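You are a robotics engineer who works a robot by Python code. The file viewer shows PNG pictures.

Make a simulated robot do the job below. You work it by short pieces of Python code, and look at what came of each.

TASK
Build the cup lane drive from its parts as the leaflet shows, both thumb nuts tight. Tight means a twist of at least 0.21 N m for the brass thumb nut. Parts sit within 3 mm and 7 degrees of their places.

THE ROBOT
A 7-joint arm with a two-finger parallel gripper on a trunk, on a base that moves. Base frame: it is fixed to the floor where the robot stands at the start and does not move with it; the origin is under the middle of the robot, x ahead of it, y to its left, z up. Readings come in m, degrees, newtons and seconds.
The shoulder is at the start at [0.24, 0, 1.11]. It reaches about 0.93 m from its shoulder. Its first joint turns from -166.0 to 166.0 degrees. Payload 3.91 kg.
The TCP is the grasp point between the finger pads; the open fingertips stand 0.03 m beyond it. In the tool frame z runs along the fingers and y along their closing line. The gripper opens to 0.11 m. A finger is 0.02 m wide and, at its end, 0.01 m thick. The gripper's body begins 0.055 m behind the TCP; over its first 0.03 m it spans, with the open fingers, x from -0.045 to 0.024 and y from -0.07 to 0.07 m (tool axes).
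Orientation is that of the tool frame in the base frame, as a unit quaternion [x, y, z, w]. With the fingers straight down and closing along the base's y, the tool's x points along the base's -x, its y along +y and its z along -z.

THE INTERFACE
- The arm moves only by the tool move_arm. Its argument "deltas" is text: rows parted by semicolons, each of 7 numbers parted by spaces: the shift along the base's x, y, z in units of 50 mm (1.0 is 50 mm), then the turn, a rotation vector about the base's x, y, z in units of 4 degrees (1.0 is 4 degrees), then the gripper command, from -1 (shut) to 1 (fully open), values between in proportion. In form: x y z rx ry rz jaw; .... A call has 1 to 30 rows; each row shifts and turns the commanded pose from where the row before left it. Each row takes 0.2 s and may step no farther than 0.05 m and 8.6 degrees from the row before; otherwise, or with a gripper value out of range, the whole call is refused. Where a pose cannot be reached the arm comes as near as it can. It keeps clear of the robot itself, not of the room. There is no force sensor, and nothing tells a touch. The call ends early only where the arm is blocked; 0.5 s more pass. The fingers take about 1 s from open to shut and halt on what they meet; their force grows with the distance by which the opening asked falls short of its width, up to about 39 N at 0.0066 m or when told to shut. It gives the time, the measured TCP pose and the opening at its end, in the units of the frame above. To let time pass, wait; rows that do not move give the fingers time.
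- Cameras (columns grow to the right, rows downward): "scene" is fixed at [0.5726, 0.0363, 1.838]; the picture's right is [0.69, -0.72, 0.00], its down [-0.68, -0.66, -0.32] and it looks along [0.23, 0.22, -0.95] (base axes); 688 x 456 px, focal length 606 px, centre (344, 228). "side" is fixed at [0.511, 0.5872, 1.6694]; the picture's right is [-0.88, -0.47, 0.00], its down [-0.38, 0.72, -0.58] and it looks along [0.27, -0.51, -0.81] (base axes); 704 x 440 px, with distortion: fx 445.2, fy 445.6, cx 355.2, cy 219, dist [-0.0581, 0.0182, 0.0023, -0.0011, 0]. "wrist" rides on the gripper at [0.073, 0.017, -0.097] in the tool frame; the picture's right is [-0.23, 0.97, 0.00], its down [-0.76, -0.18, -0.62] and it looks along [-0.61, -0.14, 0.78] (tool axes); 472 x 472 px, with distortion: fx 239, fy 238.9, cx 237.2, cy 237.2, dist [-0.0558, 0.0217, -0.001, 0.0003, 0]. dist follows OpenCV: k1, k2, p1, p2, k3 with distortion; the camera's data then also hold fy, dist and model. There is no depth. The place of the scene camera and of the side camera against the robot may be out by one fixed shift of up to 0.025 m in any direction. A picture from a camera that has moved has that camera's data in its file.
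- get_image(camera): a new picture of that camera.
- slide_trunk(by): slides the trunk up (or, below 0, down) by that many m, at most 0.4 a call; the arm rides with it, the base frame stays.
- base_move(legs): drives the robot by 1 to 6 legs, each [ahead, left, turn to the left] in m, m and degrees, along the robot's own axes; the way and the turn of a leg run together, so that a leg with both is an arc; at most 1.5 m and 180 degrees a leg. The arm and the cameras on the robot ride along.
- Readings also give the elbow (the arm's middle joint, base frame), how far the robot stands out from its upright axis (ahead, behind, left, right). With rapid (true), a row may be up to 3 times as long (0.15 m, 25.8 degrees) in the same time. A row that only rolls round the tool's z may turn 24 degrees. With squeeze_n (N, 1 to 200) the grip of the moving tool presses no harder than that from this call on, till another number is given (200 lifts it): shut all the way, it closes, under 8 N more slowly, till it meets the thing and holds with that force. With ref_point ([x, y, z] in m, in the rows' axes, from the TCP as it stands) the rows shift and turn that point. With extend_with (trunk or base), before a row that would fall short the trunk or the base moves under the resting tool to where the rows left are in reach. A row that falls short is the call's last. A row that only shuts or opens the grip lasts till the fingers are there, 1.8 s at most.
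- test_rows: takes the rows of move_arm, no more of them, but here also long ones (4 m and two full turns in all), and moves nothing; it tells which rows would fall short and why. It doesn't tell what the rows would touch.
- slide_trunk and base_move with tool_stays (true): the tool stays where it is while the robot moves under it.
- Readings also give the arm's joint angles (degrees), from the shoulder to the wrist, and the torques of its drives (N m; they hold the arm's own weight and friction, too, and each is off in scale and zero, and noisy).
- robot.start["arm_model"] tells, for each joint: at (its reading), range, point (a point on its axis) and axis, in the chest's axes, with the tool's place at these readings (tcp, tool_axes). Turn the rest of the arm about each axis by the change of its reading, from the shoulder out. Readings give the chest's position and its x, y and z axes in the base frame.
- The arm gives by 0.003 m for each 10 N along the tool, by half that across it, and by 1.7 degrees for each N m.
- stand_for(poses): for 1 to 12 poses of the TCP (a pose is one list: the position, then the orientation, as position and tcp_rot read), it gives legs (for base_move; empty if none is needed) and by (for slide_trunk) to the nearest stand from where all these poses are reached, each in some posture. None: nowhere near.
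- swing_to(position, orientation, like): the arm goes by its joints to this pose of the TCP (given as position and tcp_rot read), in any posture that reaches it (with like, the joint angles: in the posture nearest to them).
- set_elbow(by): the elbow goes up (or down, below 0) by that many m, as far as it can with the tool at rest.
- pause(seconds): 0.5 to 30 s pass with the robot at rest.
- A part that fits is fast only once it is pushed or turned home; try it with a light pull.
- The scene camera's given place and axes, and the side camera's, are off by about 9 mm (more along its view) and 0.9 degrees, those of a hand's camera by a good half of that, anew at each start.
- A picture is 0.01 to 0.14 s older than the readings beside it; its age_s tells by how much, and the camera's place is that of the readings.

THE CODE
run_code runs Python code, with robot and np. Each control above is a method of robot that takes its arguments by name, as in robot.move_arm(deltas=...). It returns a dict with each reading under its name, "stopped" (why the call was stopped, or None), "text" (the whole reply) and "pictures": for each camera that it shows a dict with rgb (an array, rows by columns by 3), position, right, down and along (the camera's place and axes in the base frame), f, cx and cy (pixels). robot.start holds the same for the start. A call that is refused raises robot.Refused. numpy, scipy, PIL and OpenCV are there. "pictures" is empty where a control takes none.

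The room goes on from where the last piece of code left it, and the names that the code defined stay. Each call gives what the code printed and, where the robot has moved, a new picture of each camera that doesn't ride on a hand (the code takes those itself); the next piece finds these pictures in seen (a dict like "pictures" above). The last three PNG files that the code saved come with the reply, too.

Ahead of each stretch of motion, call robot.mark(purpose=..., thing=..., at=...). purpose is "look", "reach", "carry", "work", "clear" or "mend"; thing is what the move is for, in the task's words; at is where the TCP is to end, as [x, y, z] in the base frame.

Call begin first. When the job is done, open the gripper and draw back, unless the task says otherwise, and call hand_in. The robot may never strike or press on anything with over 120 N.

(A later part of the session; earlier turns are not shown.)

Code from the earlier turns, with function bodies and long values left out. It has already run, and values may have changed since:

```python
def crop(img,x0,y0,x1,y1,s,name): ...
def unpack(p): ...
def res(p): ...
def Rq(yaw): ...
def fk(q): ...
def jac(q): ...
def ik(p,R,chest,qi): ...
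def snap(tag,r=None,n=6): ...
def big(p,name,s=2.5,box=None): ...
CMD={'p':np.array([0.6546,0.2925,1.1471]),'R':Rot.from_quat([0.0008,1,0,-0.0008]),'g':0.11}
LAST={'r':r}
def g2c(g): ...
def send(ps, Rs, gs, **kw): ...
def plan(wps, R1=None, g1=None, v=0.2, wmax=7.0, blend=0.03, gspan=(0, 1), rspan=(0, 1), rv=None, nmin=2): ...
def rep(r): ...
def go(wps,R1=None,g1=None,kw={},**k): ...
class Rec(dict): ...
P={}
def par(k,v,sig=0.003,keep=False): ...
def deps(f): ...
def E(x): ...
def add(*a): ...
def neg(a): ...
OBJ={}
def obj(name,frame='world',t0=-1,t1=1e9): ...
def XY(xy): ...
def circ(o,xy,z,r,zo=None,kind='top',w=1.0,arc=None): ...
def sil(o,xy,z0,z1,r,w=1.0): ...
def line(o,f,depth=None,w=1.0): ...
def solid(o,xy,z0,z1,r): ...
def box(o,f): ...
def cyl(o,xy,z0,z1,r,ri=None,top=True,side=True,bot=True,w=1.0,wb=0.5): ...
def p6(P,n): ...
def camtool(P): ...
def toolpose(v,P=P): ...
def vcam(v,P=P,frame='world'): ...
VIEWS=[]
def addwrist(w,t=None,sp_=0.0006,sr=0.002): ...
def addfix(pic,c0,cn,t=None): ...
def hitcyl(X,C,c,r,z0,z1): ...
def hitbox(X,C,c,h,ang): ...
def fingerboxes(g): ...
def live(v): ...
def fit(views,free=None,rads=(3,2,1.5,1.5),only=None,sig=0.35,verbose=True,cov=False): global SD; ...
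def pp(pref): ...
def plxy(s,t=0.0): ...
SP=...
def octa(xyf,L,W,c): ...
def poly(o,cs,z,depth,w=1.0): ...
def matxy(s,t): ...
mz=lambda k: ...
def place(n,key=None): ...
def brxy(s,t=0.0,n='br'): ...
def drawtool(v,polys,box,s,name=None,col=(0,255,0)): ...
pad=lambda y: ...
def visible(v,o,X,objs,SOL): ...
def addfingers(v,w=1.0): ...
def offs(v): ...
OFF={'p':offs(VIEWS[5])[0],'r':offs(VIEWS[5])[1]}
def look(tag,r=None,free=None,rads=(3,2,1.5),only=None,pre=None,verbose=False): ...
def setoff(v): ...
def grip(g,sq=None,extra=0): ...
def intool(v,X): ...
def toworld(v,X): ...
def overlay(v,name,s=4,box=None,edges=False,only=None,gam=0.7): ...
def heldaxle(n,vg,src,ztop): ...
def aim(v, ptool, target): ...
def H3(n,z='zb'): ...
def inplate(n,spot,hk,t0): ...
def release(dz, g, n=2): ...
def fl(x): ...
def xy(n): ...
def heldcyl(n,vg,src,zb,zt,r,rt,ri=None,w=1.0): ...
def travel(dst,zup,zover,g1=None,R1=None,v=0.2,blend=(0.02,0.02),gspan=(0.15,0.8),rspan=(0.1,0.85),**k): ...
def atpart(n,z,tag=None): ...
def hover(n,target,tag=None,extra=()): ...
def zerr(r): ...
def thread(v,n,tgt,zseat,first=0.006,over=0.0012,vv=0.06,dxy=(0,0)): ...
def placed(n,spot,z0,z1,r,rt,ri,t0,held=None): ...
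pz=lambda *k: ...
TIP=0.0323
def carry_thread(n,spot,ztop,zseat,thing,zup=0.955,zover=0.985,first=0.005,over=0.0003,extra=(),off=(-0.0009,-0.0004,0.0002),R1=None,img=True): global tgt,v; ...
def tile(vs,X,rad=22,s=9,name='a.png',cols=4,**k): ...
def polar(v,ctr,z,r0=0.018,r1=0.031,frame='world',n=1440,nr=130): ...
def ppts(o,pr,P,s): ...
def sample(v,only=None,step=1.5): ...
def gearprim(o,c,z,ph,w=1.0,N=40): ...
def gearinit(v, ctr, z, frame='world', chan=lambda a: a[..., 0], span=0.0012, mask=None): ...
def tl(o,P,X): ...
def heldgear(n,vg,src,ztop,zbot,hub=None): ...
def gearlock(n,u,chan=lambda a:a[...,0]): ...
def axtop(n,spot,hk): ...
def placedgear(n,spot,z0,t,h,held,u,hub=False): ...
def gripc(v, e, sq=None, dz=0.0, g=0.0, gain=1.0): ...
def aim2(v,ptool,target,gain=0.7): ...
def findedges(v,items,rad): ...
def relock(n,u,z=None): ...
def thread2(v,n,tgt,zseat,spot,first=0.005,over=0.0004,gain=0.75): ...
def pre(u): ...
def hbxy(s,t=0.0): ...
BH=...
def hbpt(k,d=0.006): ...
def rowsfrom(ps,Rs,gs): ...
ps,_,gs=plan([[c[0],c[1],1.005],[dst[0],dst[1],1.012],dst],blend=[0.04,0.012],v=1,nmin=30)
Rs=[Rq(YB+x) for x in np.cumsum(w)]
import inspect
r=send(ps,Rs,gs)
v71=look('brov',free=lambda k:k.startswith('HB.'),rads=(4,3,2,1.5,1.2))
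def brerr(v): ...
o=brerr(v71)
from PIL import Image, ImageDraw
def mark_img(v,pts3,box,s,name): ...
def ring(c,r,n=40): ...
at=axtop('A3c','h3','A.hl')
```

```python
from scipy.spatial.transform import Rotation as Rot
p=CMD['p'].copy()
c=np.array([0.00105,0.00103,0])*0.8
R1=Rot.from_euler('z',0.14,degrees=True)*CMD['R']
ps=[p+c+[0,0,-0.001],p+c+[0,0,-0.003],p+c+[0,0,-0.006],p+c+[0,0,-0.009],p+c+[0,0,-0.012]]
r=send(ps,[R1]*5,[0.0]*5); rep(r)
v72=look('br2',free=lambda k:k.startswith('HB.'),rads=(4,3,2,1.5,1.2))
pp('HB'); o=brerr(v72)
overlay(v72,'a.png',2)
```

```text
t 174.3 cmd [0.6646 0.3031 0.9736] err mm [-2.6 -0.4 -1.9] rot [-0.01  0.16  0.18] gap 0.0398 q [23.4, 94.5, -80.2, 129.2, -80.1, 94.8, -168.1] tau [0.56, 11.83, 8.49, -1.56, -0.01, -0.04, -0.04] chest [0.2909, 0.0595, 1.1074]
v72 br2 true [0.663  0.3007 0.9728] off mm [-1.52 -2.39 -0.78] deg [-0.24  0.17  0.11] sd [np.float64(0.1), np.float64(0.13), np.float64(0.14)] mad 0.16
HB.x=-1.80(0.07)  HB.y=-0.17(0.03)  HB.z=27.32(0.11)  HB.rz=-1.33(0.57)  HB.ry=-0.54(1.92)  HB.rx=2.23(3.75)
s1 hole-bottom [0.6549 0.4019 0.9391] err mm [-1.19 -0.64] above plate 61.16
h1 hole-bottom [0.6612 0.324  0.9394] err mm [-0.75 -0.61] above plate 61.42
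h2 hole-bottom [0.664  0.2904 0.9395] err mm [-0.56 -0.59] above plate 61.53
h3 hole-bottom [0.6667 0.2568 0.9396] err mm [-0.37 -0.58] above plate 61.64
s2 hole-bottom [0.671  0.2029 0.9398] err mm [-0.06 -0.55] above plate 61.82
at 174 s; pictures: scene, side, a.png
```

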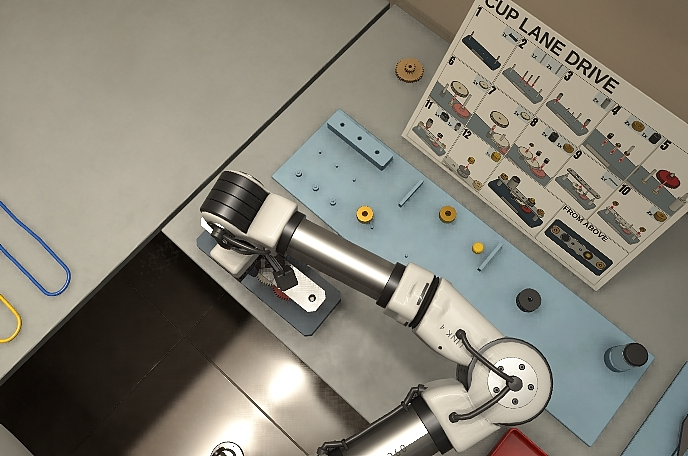

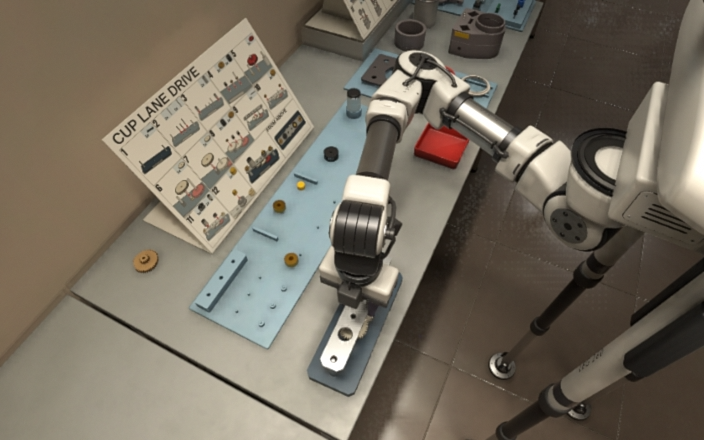

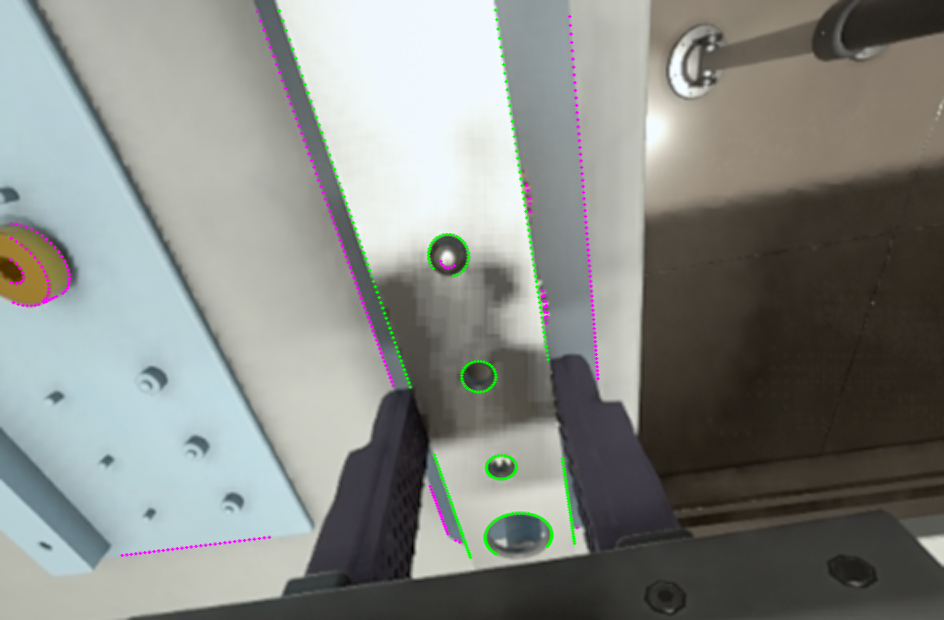

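```python
p=CMD['p'].copy()
c=np.array([0.00062,0.0006,0])*0.9
R1=Rot.from_euler('z',-0.2,degrees=True)*CMD['R']
ps=[p+c+[0,0,-0.0008],p+c+[0,0,-0.002],p+c+[0,0,-0.004],p+c+[0,0,-0.007]]
r=send(ps,[R1]*4,[0.0]*4); rep(r)
print('zerr',zerr(r))
v73=look('br3',free=lambda k:k.startswith('HB.'),rads=(4,3,2,1.5,1.2))
pp('HB'); o=brerr(v73)
overlay(v73,'a.png',2)
```

```text
t 175.4 cmd [0.6651 0.3036 0.9666] err mm [-1.4 -3.2 -2. ] rot [-0.25  0.07 -0.11] gap 0.0398 q [23.3, 94.1, -81.2, 129.2, -81.1, 94.3, -167.7] tau [0.7, 11.75, 8.42, -1.55, -0.02, -0.03, -0.08] chest [0.2908, 0.0595, 1.1074]
zerr -0.0019775000000011866
v73 br3 true [0.6642 0.3017 0.9659] off mm [-0.95 -1.95 -0.72] deg [-0.25  0.07 -0.2 ] sd [np.float64(0.09), np.float64(0.1), np.float64(0.13)] mad 0.14
HB.x=-1.78(0.07)  HB.y=-0.17(0.03)  HB.z=27.32(0.11)  HB.rz=-1.41(0.57)  HB.ry=-1.61(1.94)  HB.rx=2.45(3.75)
s1 hole-bottom [0.657  0.403  0.9323] err mm [0.89 0.39] above plate 54.29
h1 hole-bottom [0.6626 0.325  0.9325] err mm [0.65 0.37] above plate 54.5
h2 hole-bottom [0.6651 0.2914 0.9326] err mm [0.55 0.36] above plate 54.58
h3 hole-bottom [0.6675 0.2578 0.9326] err mm [0.44 0.35] above plate 54.67
s2 hole-bottom [0.6714 0.2038 0.9328] err mm [0.28 0.34] above plate 54.82
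at 175 s; pictures: scene, side, a.png
```

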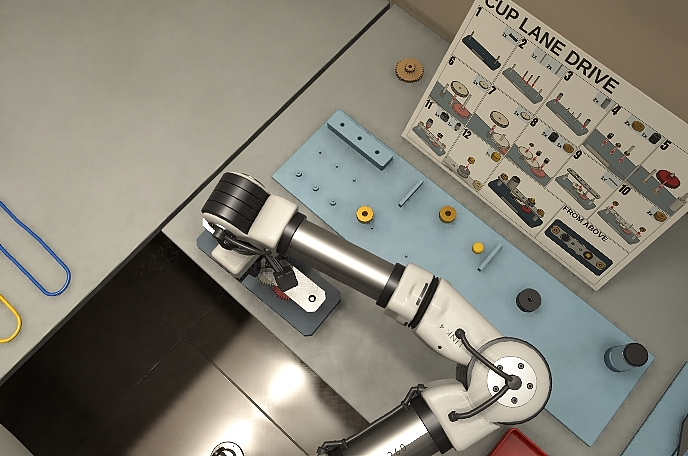

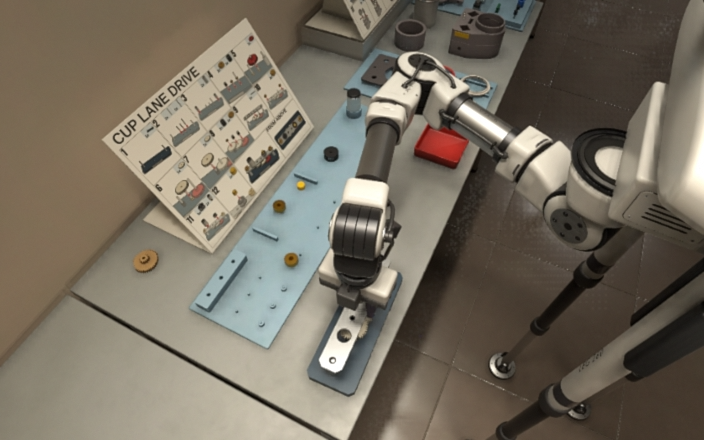

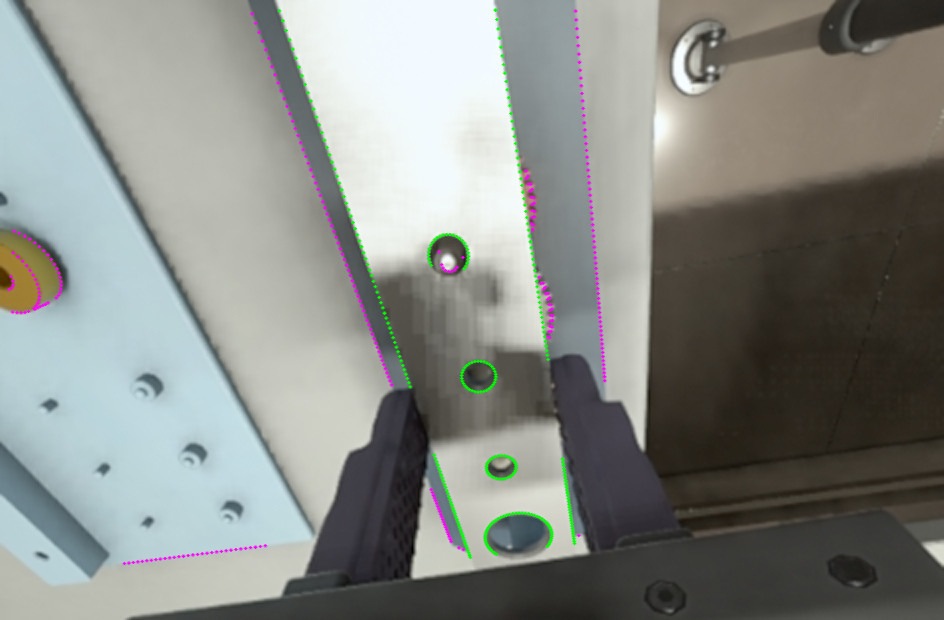

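```python
p=CMD['p'].copy()
c=np.array([-0.00055,-0.00036,0])*0.6
R1=CMD['R']
ps=[p+c+[0,0,-d] for d in (0.002,0.005,0.008,0.0105,0.013,0.015)]
r=send(ps,[R1]*6,[0.0]*6); rep(r)
v74=look('br4',free=lambda k:k.startswith('HB.'),rads=(4,3,2,1.5,1.2))
pp('HB'); o=brerr(v74)
overlay(v74,'a.png',2)
```

```text
t 177.1 cmd [0.6648 0.3034 0.9516] err mm [-0.5 -2.3 -0.5] rot [-0.25  0.07 -0.11] gap 0.0398 q [23.5, 93.2, -83.1, 129.6, -83.0, 93.3, -167.7] tau [0.25, 11.81, 8.11, -1.3, -0.07, -0.04, -0.02] chest [0.2908, 0.0595, 1.1074]
v74 br4 true [0.6641 0.3014 0.9517] off mm [-0.71 -2.02  0.17] deg [-0.29  0.07 -0.22] sd [np.float64(0.07), np.float64(0.09), np.float64(0.12)] mad 0.15
HB.x=-1.81(0.07)  HB.y=-0.18(0.03)  HB.z=27.28(0.11)  HB.rz=-1.37(0.56)  HB.ry=-2.10(1.97)  HB.rx=2.21(3.75)
s1 hole-bottom [0.657  0.4027 0.9182] err mm [0.84 0.12] above plate 40.19
h1 hole-bottom [0.6626 0.3247 0.9184] err mm [0.57 0.1 ] above plate 40.42
h2 hole-bottom [0.665  0.2911 0.9185] err mm [0.45 0.09] above plate 40.52
h3 hole-bottom [0.6674 0.2575 0.9186] err mm [0.34 0.08] above plate 40.61
s2 hole-bottom [0.6712 0.2035 0.9187] err mm [0.15 0.06] above plate 40.77
at 177 s; pictures: scene, side, a.png
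```

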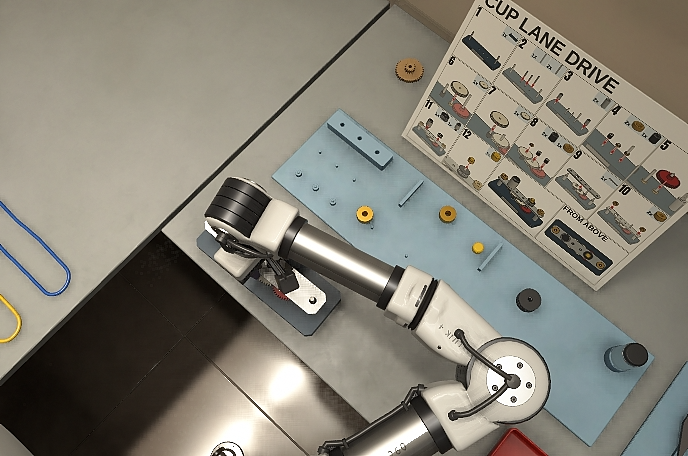

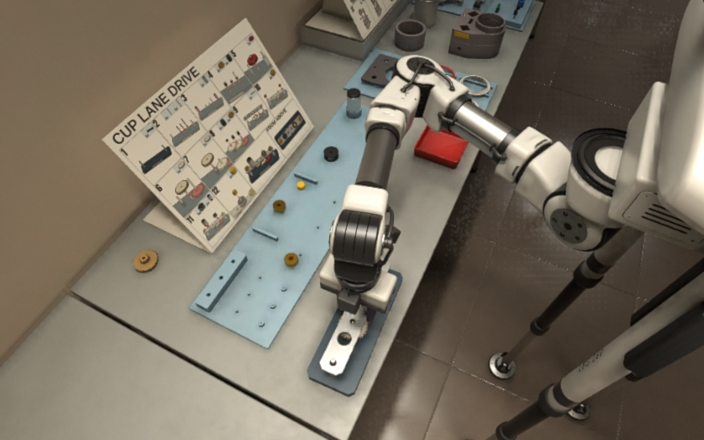

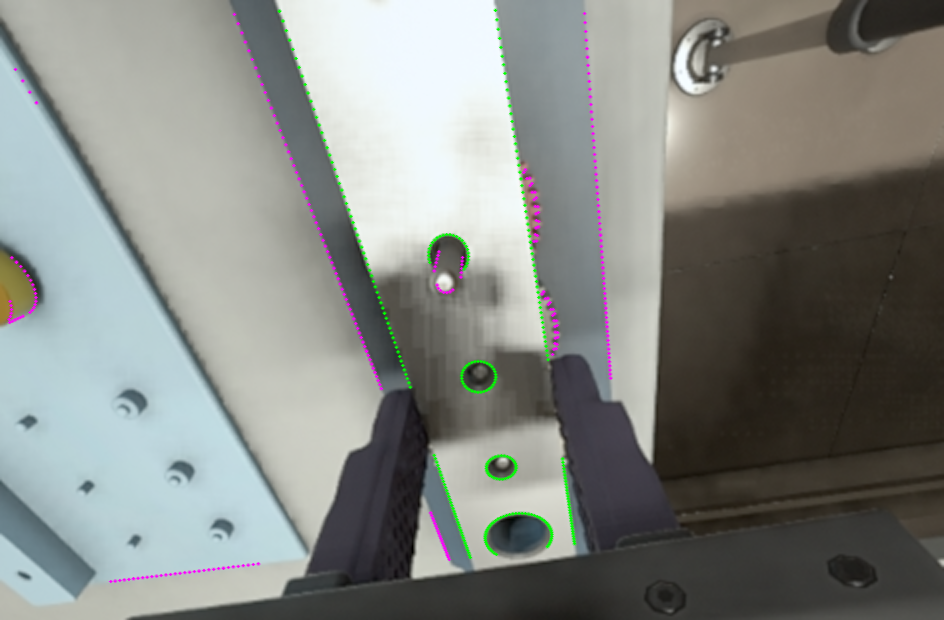

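```python
p=CMD['p'].copy()
c=np.array([-0.0003,0,0])
ps=[p+c+[0,0,-d] for d in (0.0018,0.0036,0.005)]
r=send(ps,[CMD['R']]*3,[0.0]*3); rep(r)
v75=look('br5',free=lambda k:k.startswith('HB.'),rads=(3,2,1.5,1.2))
pp('HB'); o=brerr(v75)
overlay(v75,'a.png',2)
```

```text
t 178.0 cmd [0.6645 0.3034 0.9466] err mm [-1.2 -0.5  1.3] rot [-0.08  0.08 -0.11] gap 0.0398 q [23.6, 92.8, -83.7, 129.8, -83.7, 93.0, -167.6] tau [0.55, 11.83, 7.9, -1.15, 0.17, 0.12, -0.07] chest [0.2907, 0.0595, 1.1075]
v75 br5 true [0.6634 0.3011 0.9472] off mm [-1.12 -2.33  0.66] deg [-0.22  0.03 -0.22] sd [np.float64(0.07), np.float64(0.09), np.float64(0.12)] mad 0.16
HB.x=-1.80(0.07)  HB.y=-0.19(0.03)  HB.z=27.23(0.11)  HB.rz=-1.26(0.57)  HB.ry=-3.58(2.00)  HB.rx=2.17(3.76)
s1 hole-bottom [0.6563 0.4024 0.914 ] err mm [ 0.18 -0.16] above plate 36.01
h1 hole-bottom [0.6619 0.3244 0.914 ] err mm [-0.1  -0.18] above plate 36.03
h2 hole-bottom [0.6643 0.2908 0.914 ] err mm [-0.22 -0.19] above plate 36.03
h3 hole-bottom [0.6667 0.2572 0.914 ] err mm [-0.34 -0.2 ] above plate 36.04
s2 hole-bottom [0.6706 0.2032 0.914 ] err mm [-0.53 -0.21] above plate 36.05
at 178 s; pictures: scene, side, a.png
```

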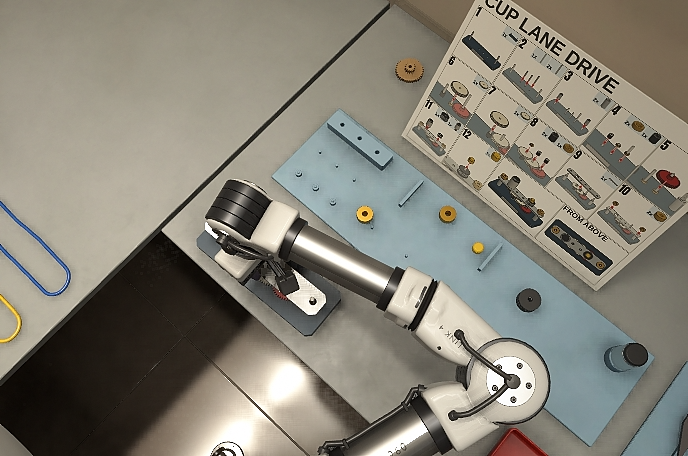

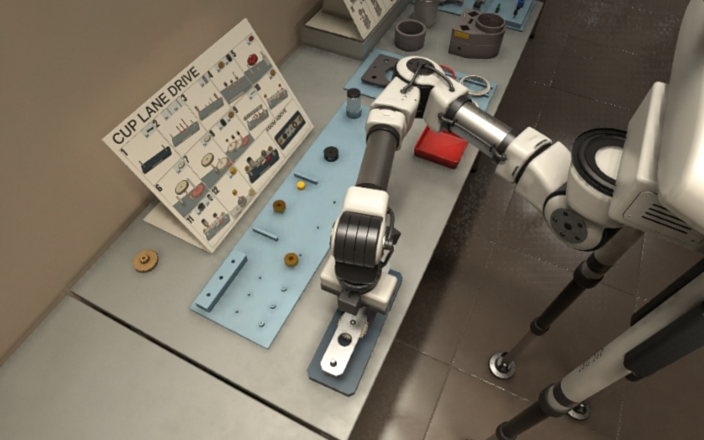

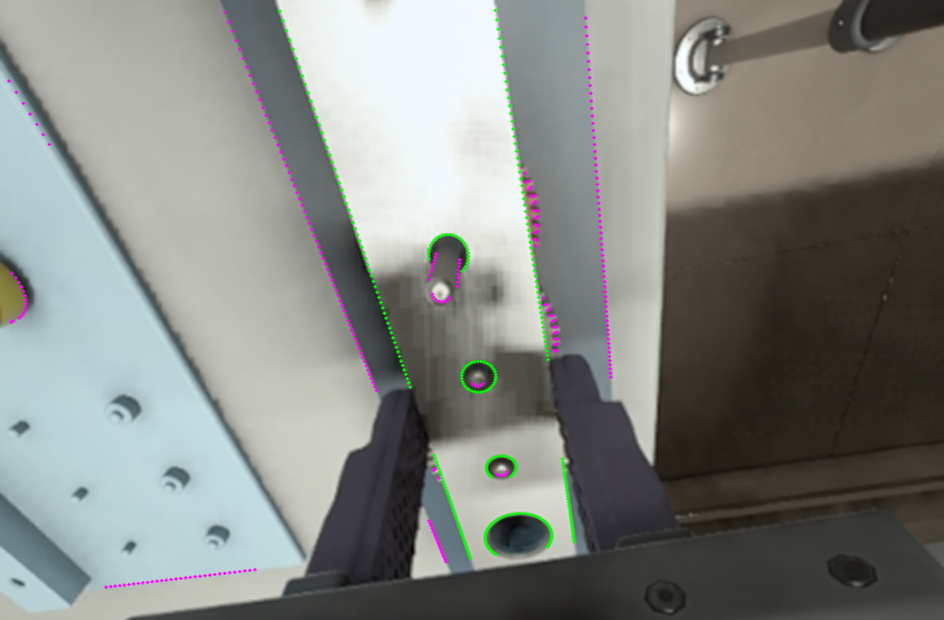

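```python
for v in VIEWS:
    if v['kind']!='fixed' and 'p0' in v:
        try:
            R=v['R0']; M=R.as_matrix() if hasattr(R,'as_matrix') else np.array(R)
            yaw=np.degrees(np.arctan2(-M[1,0],-M[0,0]))
            print(v['n'],v['tag'],np.round(v['p0'],3),round(yaw),end=' | ')
        except Exception as e: print(v['n'],e)
```

```text
v2 start [0.505 0.233 1.147] 0 | v3 after base [0.654 0.292 1.148] 0 | v4 way1 [0.767 0.335 1.07 ] 0 | v5 way2 [0.878 0.375 1.011] 0 | v6 ax1 hover [0.936 0.39  0.964] 0 | v7 ax1 down [0.935 0.391 0.933] 0 | v8 ax1 gripped [0.935 0.391 0.933] 0 | v9 ax1 over h1 [0.663 0.325 0.958] 0 | v10 ax1 mouth [0.663 0.325 0.946] 0 | v11 ax1 in12 [0.662 0.325 0.934] 0 | v12 ax1 in18 [0.662 0.325 0.934] 0 | v13 ax2 hover [0.936 0.351 0.95 ] 0 | v14 ax2 down [0.935 0.352 0.933] 0 | v15 ax2 over h2 [0.663 0.291 0.948] 0 | v16 ax2 seated [0.664 0.291 0.934] 0 | v17 ax3 down [0.937 0.312 0.941] 0 | v18 ax3 over h3 [0.667 0.257 0.956] 0 | v19 ax3 seated [0.667 0.258 0.941] 0 | v20 post1 down [0.871 0.369 0.912] 0 | v21 Hp1 hover [0.656 0.403 0.988] 0 | v22 Hp1 seated [0.657 0.403 0.925] 0 | v23 post2 down [0.835 0.298 0.913] 0 | v24 Hp2 hover [0.673 0.204 0.988] 0 | v25 Hp2 seated [0.672 0.203 0.924] 0 | v26 blk1 down [0.905 0.332 0.9  ] 0 | v27 Hb1 hover [0.662 0.324 0.958] 0 | v28 Hb1 seated [0.663 0.325 0.912] 0 | v29 wash1 down [0.841 0.356 0.898] 0 | v30 wash1 gripped [0.841 0.356 0.898] 0 | v31 Hw1 hover [0.667 0.291 0.958] 0 | v32 Hw1 seated [0.668 0.292 0.91 ] 0 | v33 wash2 down [0.889 0.11  0.898] 0 | v34 Hw2 hover [0.669 0.258 0.984] 0 | v35 Hw2 seated [0.668 0.257 0.91 ] 0 | v36 red down [0.841 0.08  0.907] 0 | v37 red hover [0.668 0.257 0.991] 0 | v38 red seated [0.668 0.256 0.924] 0 | v39 gw1 over [0.848 0.17  0.92 ] -86 | v40 gw1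 down [0.847 0.17  0.904] -86 | v41 gw1 gripped [0.846 0.17  0.903] -86 | v42 g1 hover [0.666 0.291 0.963] -86 | v43 g1 mouth [0.664 0.291 0.96 ] -86 | v44 g1 at red [0.664 0.291 0.927] -86 | v45 g1 seated [0.663 0.291 0.921] -86 | v46 g1 released [0.664 0.291 0.92 ] -86 | v47 gw2 over [ 0.911 -0.111  0.922] -86 | v48 gw2 down [ 0.911 -0.112  0.904] -86 | v49 g2 hover [0.661 0.323 0.964] -86 | v50 g2 entered [0.661 0.323 0.956] -86 | v51 g2 seated [0.662 0.322 0.929] -86 | v52 g2 released [0.661 0.323 0.929] -86 | v53 blk2 down [0.891 0.013 0.903] -86 | v54 b2 hover [0.662 0.286 0.962] -86 | v55 Hb2 entered [0.664 0.286 0.952] -86 | v56 Hb2 seated [0.664 0.286 0.936] -86 | v57 wash3 down [0.938 0.01  0.9  ] -86 | v58 wash3 gripped [0.941 0.01  0.899] -86 | v59 w3 hover [0.661 0.325 0.959] -86 | v60 Hw3 entered [0.661 0.324 0.951] -86 | v61 Hw3 seated [0.661 0.324 0.943] -86 | v62 blk3 over [ 0.891 -0.185  0.917] -50 | v63 blk3 down [ 0.891 -0.185  0.904] -50 | v64 b3 hover [0.666 0.256 0.99 ] -50 | v65 Hb3 entered [0.668 0.257 0.981] -50 | v66 Hb3 seated [0.666 0.256 0.938] -50 | v67 b3 released [0.666 0.256 0.938] -50 | v68 bridge over [ 0.842 -0.082  0.908] -88 | v69 bridge down [ 0.844 -0.081  0.899] -88 | v70 bridge gripped [ 0.844 -0.081  0.899] -88 | v71 brov [0.663 0.301 0.986] 94 | v72 br2 [0.662 0.302 0.973] 95 | v73 br3 [0.663 0.302 0.965] 94 | v74 br4 [0.664 0.302 0.952] 94 | v75 br5 [0.663 0.302 0.947] 94 |
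at 178 s; pictures: none, as the robot has not moved
```

```python
VV={v['n']:v for v in VIEWS}
def cropat(v,X,rad,s):
    uv=vcam(v).proj(np.atleast_2d(X))[0]
    b=(int(uv[0]-rad),int(uv[1]-rad),int(uv[0]+rad),int(uv[1]+rad))
    return Image.fromarray(v['rgb'].astype(np.uint8)).crop(b).resize((2*rad*s,2*rad*s),Image.BICUBIC),uv
def sheet(ims,name,cols=3):
    w,h=ims[0].size; rows=(len(ims)+cols-1)//cols
    S=Image.new('RGB',(w*cols,h*rows))
    for i,im in enumerate(ims): S.paste(im,((i%cols)*w,(i//cols)*h))
    S.save(name)
print(list(VV.keys())[:5])
n1=np.array([P['nut1.x'],P['nut1.y'],P['mat.z']+0.008]) if 'mat.z' in P else np.array([P['nut1.x'],P['nut1.y'],0.874])
n2=np.array([P['nut2.x'],P['nut2.y'],n1[2]])
cands=[]
for v in VIEWS:
    if 'p0' not in v: continue
    cam=vcam(v)
    for nm,X in (('n1',n1),('n2',n2)):
        uv=cam.proj(np.atleast_2d(X))[0]
        p,R=toolpose(v)
        C=p+ (R.apply([0.073,0.017,-0.097]) if hasattr(R,'apply') else R@np.array([0.073,0.017,-0.097]))
        d=np.linalg.norm(C-X)
        if 20<uv[0]<452 and 20<uv[1]<300 and d<0.25: cands.append((round(d,3),v['n'],nm,np.round(uv),round(np.degrees(np.arccos((C-X)[2]/d)))))
cands.sort(key=lambda t:t[0]); print(cands[:20])
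ims=[cropat(VV[c[1]],n1 if c[2]=='n1' else n2,36,5)[0] for c in cands[:9]]
sheet(ims,'a.png')
```

```text
['v0', 'v1', 'v2', 'v3', 'v4']
[(np.float64(0.128), 'v40', 'n1', array([201.,  36.]), 9), (np.float64(0.128), 'v41', 'n1', array([204.,  35.]), 8), (np.float64(0.145), 'v39', 'n1', array([203.,  36.]), 8), (np.float64(0.158), 'v26', 'n1', array([ 56., 129.]), 39), (np.float64(0.17), 'v23', 'n1', array([176., 216.]), 37), (np.float64(0.173), 'v33', 'n2', array([314., 253.]), 45), (np.float64(0.176), 'v40', 'n2', array([387., 213.]), 44), (np.float64(0.177), 'v41', 'n2', array([389., 212.]), 44), (np.float64(0.183), 'v17', 'n1', array([91., 33.]), 27), (np.float64(0.187), 'v29', 'n1', array([ 86., 236.]), 50), (np.float64(0.187), 'v30', 'n1', array([ 86., 236.]), 50), (np.float64(0.188), 'v39', 'n2', array([374., 199.]), 40), (np.float64(0.197), 'v14', 'n1', array([23., 62.]), 38), (np.float64(0.197), 'v20', 'n1', array([ 53., 191.]), 47), (np.float64(0.211), 'v13', 'n1', array([42., 58.]), 35), (np.float64(0.22), 'v36', 'n2', array([350., 282.]), 54)]
at 178 s; pictures: a.png
```

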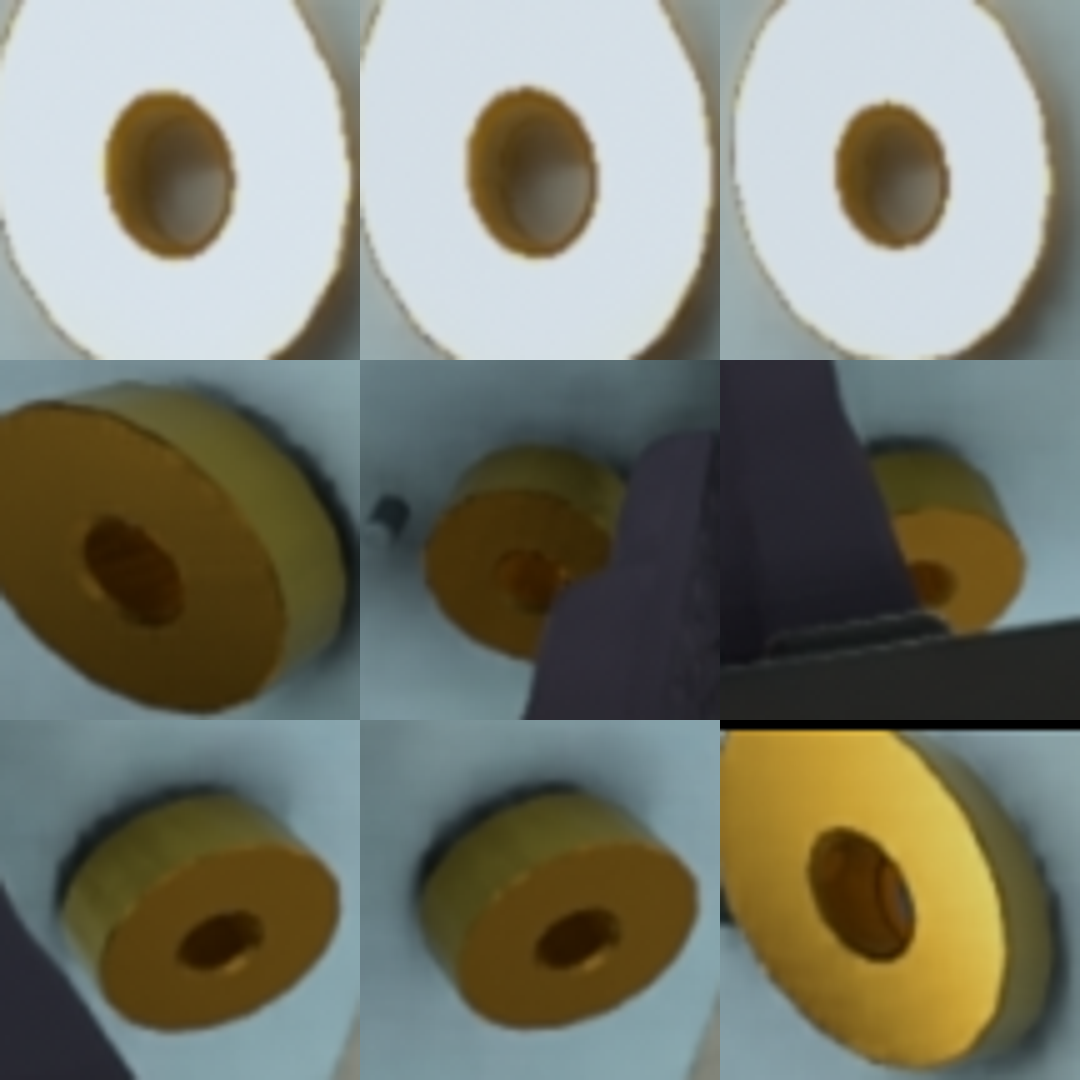

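```python
s1=np.r_[SP['s1'](P),P['pl.z']+0.048]; s2=np.r_[SP['s2'](P),P['pl.z']+0.048]
cands=[]
for v in VIEWS:
    if 'p0' not in v: continue
    cam=vcam(v)
    for nm,X in (('s1',s1),('s2',s2)):
        uv=cam.proj(np.atleast_2d(X))[0]
        p,R=toolpose(v)
        C=p+ (R.apply([0.073,0.017,-0.097]) if hasattr(R,'apply') else R@np.array([0.073,0.017,-0.097]))
        d=np.linalg.norm(C-X)
        if 20<uv[0]<452 and 20<uv[1]<280 and d<0.2 and int(v['n'][1:])<70: cands.append((round(d,3),v['n'],nm,np.round(uv),round(np.degrees(np.arccos((C-X)[2]/d)))))
cands.sort(key=lambda t:t[0]); print([(float(c[0]),c[1],c[2],c[4]) for c in cands[:30]])
cs=[c for c in cands if c[4]>35][:6]
ims=[cropat(VV[c[1]],s1 if c[2]=='s1' else s2,36,5)[0] for c in cs]
sheet(ims,'a.png')
sc=seen['scene']['rgb']
crop(sc,400,90,640,290,5,'b.png')
```

```text
[(0.102, 'v52', 's1', 10), (0.103, 'v51', 's1', 11), (0.115, 'v61', 's1', 9), (0.12, 'v25', 's2', 38), (0.121, 'v22', 's1', 38), (0.122, 'v28', 's1', 47), (0.123, 'v60', 's1', 8), (0.128, 'v50', 's1', 8), (0.131, 'v59', 's1', 8), (0.132, 'v35', 's2', 52), (0.136, 'v49', 's1', 8), (0.138, 'v11', 's1', 41), (0.138, 'v12', 's1', 41), (0.141, 'v38', 's2', 47), (0.147, 'v10', 's1', 37), (0.153, 'v19', 's2', 43), (0.157, 'v9', 's1', 35), (0.159, 'v27', 's1', 35), (0.165, 'v18', 's2', 39), (0.166, 'v67', 's2', 49), (0.167, 'v66', 's2', 49), (0.168, 'v16', 's2', 52), (0.171, 'v31', 's1', 41), (0.175, 'v21', 's1', 25), (0.175, 'v24', 's2', 25), (0.179, 'v15', 's2', 48), (0.183, 'v31', 's2', 45), (0.187, 'v34', 's2', 34), (0.192, 'v11', 's2', 57), (0.192, 'v12', 's2', 57)]
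at 178 s; pictures: a.png, b.png
```

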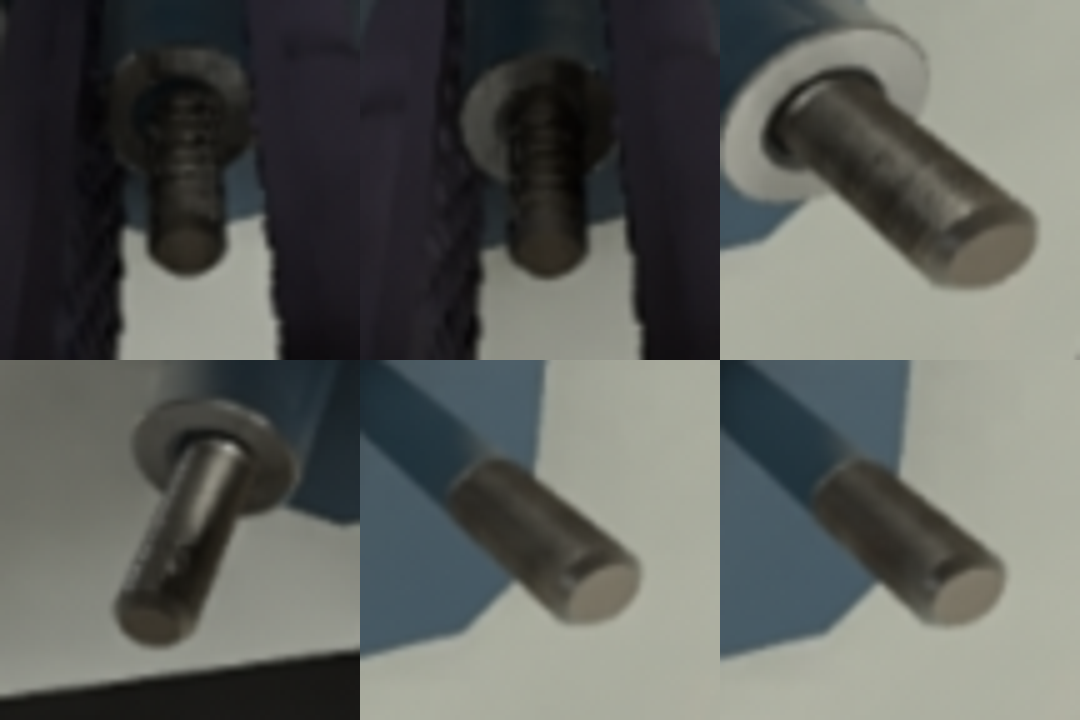

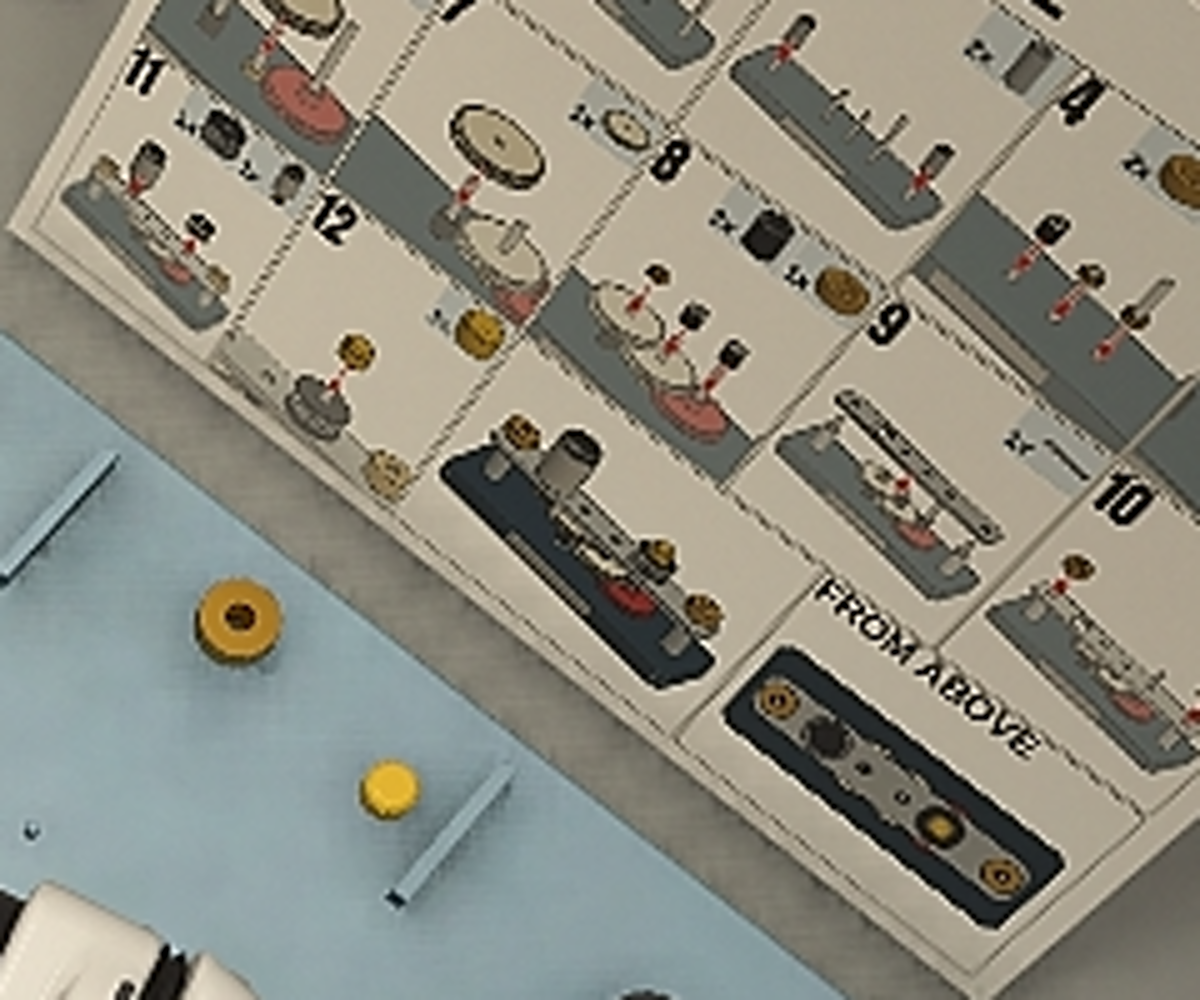

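```python
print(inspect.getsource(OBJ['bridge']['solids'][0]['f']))
print(OBJ['bridge']['solids'][0]['f'](P))
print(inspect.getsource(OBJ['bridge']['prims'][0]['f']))
for pr in OBJ['bridge']['prims']:
    if pr['t']=='circ': print(pr['kind'],pr['xy'](P),pr['z'](P),pr['r'](P),None if pr['zo'] is None else pr['zo'](P))
    else: print(pr['f'](P),pr['depth'])
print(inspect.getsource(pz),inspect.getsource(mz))
for pr in OBJ['nut1']['prims']: print({k:(v(P) if callable(v) else v) for k,v in pr.items()})
for pr in OBJ['s1']['prims']: print({k:(v(P) if callable(v) else v) for k,v in pr.items()})
print({k:(v(P) if callable(v) else v) for k,v in OBJ['s1']['solids'][0].items()})
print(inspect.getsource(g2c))
print(LAST['r'].keys())
print(robot.start['arm_model'])
```

```text
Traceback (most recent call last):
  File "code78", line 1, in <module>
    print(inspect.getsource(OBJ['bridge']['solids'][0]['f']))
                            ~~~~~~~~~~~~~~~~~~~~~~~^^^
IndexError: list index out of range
at 178 s; pictures: none, as the robot has not moved
```

```python
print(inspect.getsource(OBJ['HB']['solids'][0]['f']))
print(OBJ['HB']['solids'][0]['f'](P))
for pr in OBJ['bridge']['prims']:
    if pr['t']=='circ': print(pr['kind'],pr['xy'](P),pr['z'](P),pr['r'](P),None if pr['zo'] is None else pr['zo'](P))
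    else: print(pr['f'](P),pr['depth'])
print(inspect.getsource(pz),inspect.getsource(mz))
for pr in OBJ['nut1']['prims']: print({k:(v(P) if callable(v) else v) for k,v in pr.items()})
for pr in OBJ['s1']['prims']: print({k:(v(P) if callable(v) else v) for k,v in pr.items()})
print([{k:(v(P) if callable(v) else v) for k,v in s.items()} for s in OBJ['s1']['solids']])
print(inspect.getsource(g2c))
print(LAST['r'].keys())
print(robot.start['arm_model'])
import re
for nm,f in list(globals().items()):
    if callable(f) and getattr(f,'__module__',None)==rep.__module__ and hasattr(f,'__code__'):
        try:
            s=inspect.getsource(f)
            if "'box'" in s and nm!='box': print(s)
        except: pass
```

```text
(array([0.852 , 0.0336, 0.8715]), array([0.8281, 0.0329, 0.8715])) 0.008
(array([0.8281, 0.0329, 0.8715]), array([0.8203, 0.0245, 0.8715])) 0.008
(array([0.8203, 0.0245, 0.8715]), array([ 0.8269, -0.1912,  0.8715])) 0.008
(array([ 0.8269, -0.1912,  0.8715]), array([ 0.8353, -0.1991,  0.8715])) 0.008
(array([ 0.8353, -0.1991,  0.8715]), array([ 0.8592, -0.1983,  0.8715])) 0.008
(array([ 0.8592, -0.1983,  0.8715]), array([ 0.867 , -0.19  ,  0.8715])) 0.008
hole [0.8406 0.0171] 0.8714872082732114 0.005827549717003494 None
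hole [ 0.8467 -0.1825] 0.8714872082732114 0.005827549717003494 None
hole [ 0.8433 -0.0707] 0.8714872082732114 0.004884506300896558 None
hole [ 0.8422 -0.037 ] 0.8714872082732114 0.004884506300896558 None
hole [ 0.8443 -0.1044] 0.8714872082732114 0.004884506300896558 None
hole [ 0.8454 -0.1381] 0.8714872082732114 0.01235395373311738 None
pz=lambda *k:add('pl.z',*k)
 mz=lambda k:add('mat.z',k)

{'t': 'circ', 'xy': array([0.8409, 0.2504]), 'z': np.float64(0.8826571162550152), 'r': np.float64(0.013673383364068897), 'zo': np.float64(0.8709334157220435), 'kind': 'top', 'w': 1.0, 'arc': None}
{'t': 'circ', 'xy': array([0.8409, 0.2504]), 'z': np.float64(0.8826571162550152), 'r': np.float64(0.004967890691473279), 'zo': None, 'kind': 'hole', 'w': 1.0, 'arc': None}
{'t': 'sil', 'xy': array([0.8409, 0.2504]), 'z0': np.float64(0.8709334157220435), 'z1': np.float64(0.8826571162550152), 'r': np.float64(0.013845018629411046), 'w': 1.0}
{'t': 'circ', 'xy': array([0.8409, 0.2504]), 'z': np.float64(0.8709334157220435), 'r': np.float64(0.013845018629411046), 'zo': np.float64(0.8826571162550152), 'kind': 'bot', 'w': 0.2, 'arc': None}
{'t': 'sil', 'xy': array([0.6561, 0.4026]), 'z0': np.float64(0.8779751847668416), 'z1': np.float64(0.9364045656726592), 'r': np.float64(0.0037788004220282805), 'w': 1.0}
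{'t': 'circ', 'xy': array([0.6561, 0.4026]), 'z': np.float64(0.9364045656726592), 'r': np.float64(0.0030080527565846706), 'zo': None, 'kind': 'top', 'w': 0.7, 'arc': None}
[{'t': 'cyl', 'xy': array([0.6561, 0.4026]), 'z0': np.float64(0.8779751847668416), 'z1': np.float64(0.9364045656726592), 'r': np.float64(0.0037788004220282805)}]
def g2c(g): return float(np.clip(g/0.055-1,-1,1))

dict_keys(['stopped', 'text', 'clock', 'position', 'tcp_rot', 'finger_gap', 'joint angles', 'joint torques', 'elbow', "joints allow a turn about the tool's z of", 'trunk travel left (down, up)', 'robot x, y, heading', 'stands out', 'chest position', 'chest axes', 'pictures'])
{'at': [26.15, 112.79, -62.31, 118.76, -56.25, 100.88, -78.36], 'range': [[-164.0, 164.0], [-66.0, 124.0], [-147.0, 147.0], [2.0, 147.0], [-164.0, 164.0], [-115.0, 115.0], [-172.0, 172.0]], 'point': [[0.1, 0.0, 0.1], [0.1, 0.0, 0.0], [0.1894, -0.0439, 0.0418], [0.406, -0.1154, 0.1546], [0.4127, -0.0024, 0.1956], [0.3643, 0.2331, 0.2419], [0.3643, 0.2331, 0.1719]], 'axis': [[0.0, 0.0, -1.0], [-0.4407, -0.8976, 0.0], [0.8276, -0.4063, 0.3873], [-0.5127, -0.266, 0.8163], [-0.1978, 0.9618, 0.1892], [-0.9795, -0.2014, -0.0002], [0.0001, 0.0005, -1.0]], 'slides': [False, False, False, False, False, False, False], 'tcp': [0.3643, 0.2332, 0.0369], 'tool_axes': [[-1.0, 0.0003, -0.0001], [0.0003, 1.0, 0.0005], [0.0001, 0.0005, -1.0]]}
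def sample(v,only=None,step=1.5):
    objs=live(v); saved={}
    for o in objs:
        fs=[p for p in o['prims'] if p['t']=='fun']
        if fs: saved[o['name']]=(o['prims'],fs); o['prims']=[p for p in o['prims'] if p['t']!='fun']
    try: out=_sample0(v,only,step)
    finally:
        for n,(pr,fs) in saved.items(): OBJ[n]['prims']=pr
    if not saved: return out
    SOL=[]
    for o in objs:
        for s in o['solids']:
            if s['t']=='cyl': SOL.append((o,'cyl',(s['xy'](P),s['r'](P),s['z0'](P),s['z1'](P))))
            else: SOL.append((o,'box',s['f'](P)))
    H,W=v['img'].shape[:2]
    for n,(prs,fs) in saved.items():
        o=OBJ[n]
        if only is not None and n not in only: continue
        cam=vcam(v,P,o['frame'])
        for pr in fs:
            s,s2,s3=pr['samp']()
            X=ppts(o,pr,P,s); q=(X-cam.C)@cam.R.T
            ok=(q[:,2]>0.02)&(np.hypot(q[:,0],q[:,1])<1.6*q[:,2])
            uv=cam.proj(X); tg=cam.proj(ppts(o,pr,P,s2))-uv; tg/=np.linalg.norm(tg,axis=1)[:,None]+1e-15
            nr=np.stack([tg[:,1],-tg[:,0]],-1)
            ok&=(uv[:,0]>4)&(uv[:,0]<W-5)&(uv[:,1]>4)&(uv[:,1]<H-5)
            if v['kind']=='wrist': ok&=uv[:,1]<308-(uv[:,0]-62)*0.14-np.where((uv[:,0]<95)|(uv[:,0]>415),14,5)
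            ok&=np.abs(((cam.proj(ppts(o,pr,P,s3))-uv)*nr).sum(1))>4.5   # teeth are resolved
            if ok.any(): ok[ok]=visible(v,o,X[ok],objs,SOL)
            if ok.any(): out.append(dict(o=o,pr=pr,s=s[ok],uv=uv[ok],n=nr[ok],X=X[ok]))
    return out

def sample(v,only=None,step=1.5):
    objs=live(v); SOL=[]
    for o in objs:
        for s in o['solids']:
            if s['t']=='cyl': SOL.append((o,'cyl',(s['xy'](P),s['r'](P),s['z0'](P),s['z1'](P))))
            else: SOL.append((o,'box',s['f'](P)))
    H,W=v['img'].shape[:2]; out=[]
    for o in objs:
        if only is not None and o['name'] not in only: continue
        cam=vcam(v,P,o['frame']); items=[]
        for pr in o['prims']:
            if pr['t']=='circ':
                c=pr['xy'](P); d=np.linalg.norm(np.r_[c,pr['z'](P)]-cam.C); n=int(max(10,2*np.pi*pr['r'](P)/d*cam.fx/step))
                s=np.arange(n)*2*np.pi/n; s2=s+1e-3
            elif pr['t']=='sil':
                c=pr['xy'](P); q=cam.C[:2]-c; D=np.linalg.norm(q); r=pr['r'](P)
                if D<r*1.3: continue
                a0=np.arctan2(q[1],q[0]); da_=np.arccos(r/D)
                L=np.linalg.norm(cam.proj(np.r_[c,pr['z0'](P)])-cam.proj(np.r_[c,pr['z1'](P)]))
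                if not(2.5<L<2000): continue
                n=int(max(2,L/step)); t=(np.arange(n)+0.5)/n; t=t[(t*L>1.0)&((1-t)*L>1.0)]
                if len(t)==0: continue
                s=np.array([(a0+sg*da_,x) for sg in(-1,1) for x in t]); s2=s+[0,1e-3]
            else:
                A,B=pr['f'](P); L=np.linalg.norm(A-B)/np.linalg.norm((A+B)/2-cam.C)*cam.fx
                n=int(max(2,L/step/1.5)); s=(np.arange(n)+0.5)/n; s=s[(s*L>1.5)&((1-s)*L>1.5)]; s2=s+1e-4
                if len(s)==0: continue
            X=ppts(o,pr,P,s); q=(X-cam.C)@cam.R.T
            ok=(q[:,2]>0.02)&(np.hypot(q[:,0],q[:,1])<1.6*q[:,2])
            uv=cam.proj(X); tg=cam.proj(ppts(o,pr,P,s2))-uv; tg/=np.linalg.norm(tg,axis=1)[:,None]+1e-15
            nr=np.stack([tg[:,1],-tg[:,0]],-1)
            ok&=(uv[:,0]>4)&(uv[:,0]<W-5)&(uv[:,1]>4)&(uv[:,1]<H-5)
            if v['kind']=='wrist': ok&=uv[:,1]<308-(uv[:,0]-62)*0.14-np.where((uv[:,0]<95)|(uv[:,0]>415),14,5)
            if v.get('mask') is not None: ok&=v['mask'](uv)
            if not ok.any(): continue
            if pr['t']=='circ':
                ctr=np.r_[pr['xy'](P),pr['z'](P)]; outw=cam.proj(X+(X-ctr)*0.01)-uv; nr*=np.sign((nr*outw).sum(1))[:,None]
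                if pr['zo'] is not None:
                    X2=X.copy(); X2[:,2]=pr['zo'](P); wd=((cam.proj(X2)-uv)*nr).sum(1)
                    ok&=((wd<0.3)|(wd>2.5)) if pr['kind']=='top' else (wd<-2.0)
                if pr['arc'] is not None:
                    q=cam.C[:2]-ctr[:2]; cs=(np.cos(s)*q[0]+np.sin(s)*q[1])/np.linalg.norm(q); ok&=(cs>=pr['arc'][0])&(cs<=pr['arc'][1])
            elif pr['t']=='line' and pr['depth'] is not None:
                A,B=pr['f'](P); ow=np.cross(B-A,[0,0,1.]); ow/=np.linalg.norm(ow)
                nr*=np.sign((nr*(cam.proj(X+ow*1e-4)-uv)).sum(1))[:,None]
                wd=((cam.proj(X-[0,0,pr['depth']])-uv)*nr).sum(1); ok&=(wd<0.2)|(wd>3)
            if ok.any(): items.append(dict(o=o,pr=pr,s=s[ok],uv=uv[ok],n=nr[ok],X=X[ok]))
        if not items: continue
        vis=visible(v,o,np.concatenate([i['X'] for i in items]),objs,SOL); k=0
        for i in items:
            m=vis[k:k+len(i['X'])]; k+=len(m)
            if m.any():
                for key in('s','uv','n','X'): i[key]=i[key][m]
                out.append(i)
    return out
at 178 s; pictures: none, as the robot has not moved
```

```python
print(OBJ['HB']['solids'][0]['f'](P))
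print({k:(E(BH[k][0])(P)) for k in BH}, P['pl.s'])
print(LAST['r']["joints allow a turn about the tool's z of"])
```

```text
(array([-0.0018, -0.0002,  0.0305]), array([0.116 , 0.02  , 0.0027]), 0.0)
{'s2': np.float64(0.09985822477091076), 's1': np.float64(-0.09985822477091076), 'h2': np.float64(0.012014478328883945), 'h3': np.float64(0.04571642498203333), 'h1': np.float64(-0.021687468324265442), 'm': np.float64(-0.05542390856261229)} 0.09985822477091076
[340.0, 0.0]
at 178 s; pictures: none, as the robot has not moved
```

```python
OBJ['HB']['t1']=v75['t']
o_=obj('PB','world',v75['t']+0.5)
par('pb.x',P['pl.x']-0.0002,0.0004); par('pb.y',P['pl.y']-0.0002,0.0004); par('pb.a',P['pl.a'],0.004); par('pb.z',0.042,0.0003)
f_=lambda s,t=0.0:brxy(s,t,'pb')
poly(o_,octa(f_,'br.L','br.W','br.c'),pz('pb.z'),0.006)
for k in BH: circ(o_,f_(neg(BH[k][0])),pz('pb.z'),BH[k][1],None,'hole',0.7)
box(o_,lambda P:(np.array([P['pb.x'],P['pb.y'],P['pl.z']+P['pb.z']-0.0033]),np.array([0.02,0.116,0.0027]),P['pb.a']))
setoff(v74)
robot.mark(purpose='clear',thing='bridge plate',at=list(CMD['p']+[0,0,0.03]))
r=release(0.0005,0.050); rep(r)
ZN=P['mat.z']+0.0065+TIP
dst=np.r_[xy('nut1'),ZN]
robot.mark(purpose='reach',thing='brass thumb nut',at=fl(dst))
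c=CMD['p'].copy(); d=dst-OFF['p']
ps,Rs,gs=plan([[c[0],c[1],0.985],[d[0],d[1],0.95],d],Rq(84),0.044,v=0.2,blend=[0.02,0.025],gspan=(0.25,0.8),rspan=(0.15,0.8))
t=robot.test_rows(deltas=rowsfrom(ps,Rs,gs)); print(t['text'])
print(np.round(ps,3))
```

```text
t 178.9 cmd [0.6645 0.3034 0.9471] err mm [-1.5 -2.  -1.7] rot [-0.08  0.08 -0.11] gap 0.0498 q [23.6, 92.8, -83.9, 129.9, -83.8, 92.9, -167.6] tau [0.47, 11.54, 8.14, -1.14, 0.06, -0.01, -0.04] chest [0.2907, 0.0595, 1.1074]
would fall short: row 4, 5, 6, 7, 8 (row 4: joint 6, 7 at its end (1 is at the shoulder); short by 0.02 m and 1.0 degrees; another posture of the arm reaches the last pose; with extend_with the robot looks for a place from which the rows are in reach)
[[0.664 0.303 0.955]
 [0.669 0.302 0.979]
 [0.704 0.292 0.977]
 [0.74  0.282 0.97 ]
 [0.775 0.272 0.963]
 [0.811 0.261 0.956]
 [0.84  0.253 0.938]
 [0.842 0.252 0.913]
 [0.842 0.252 0.905]]
at 179 s; pictures: scene, side
```

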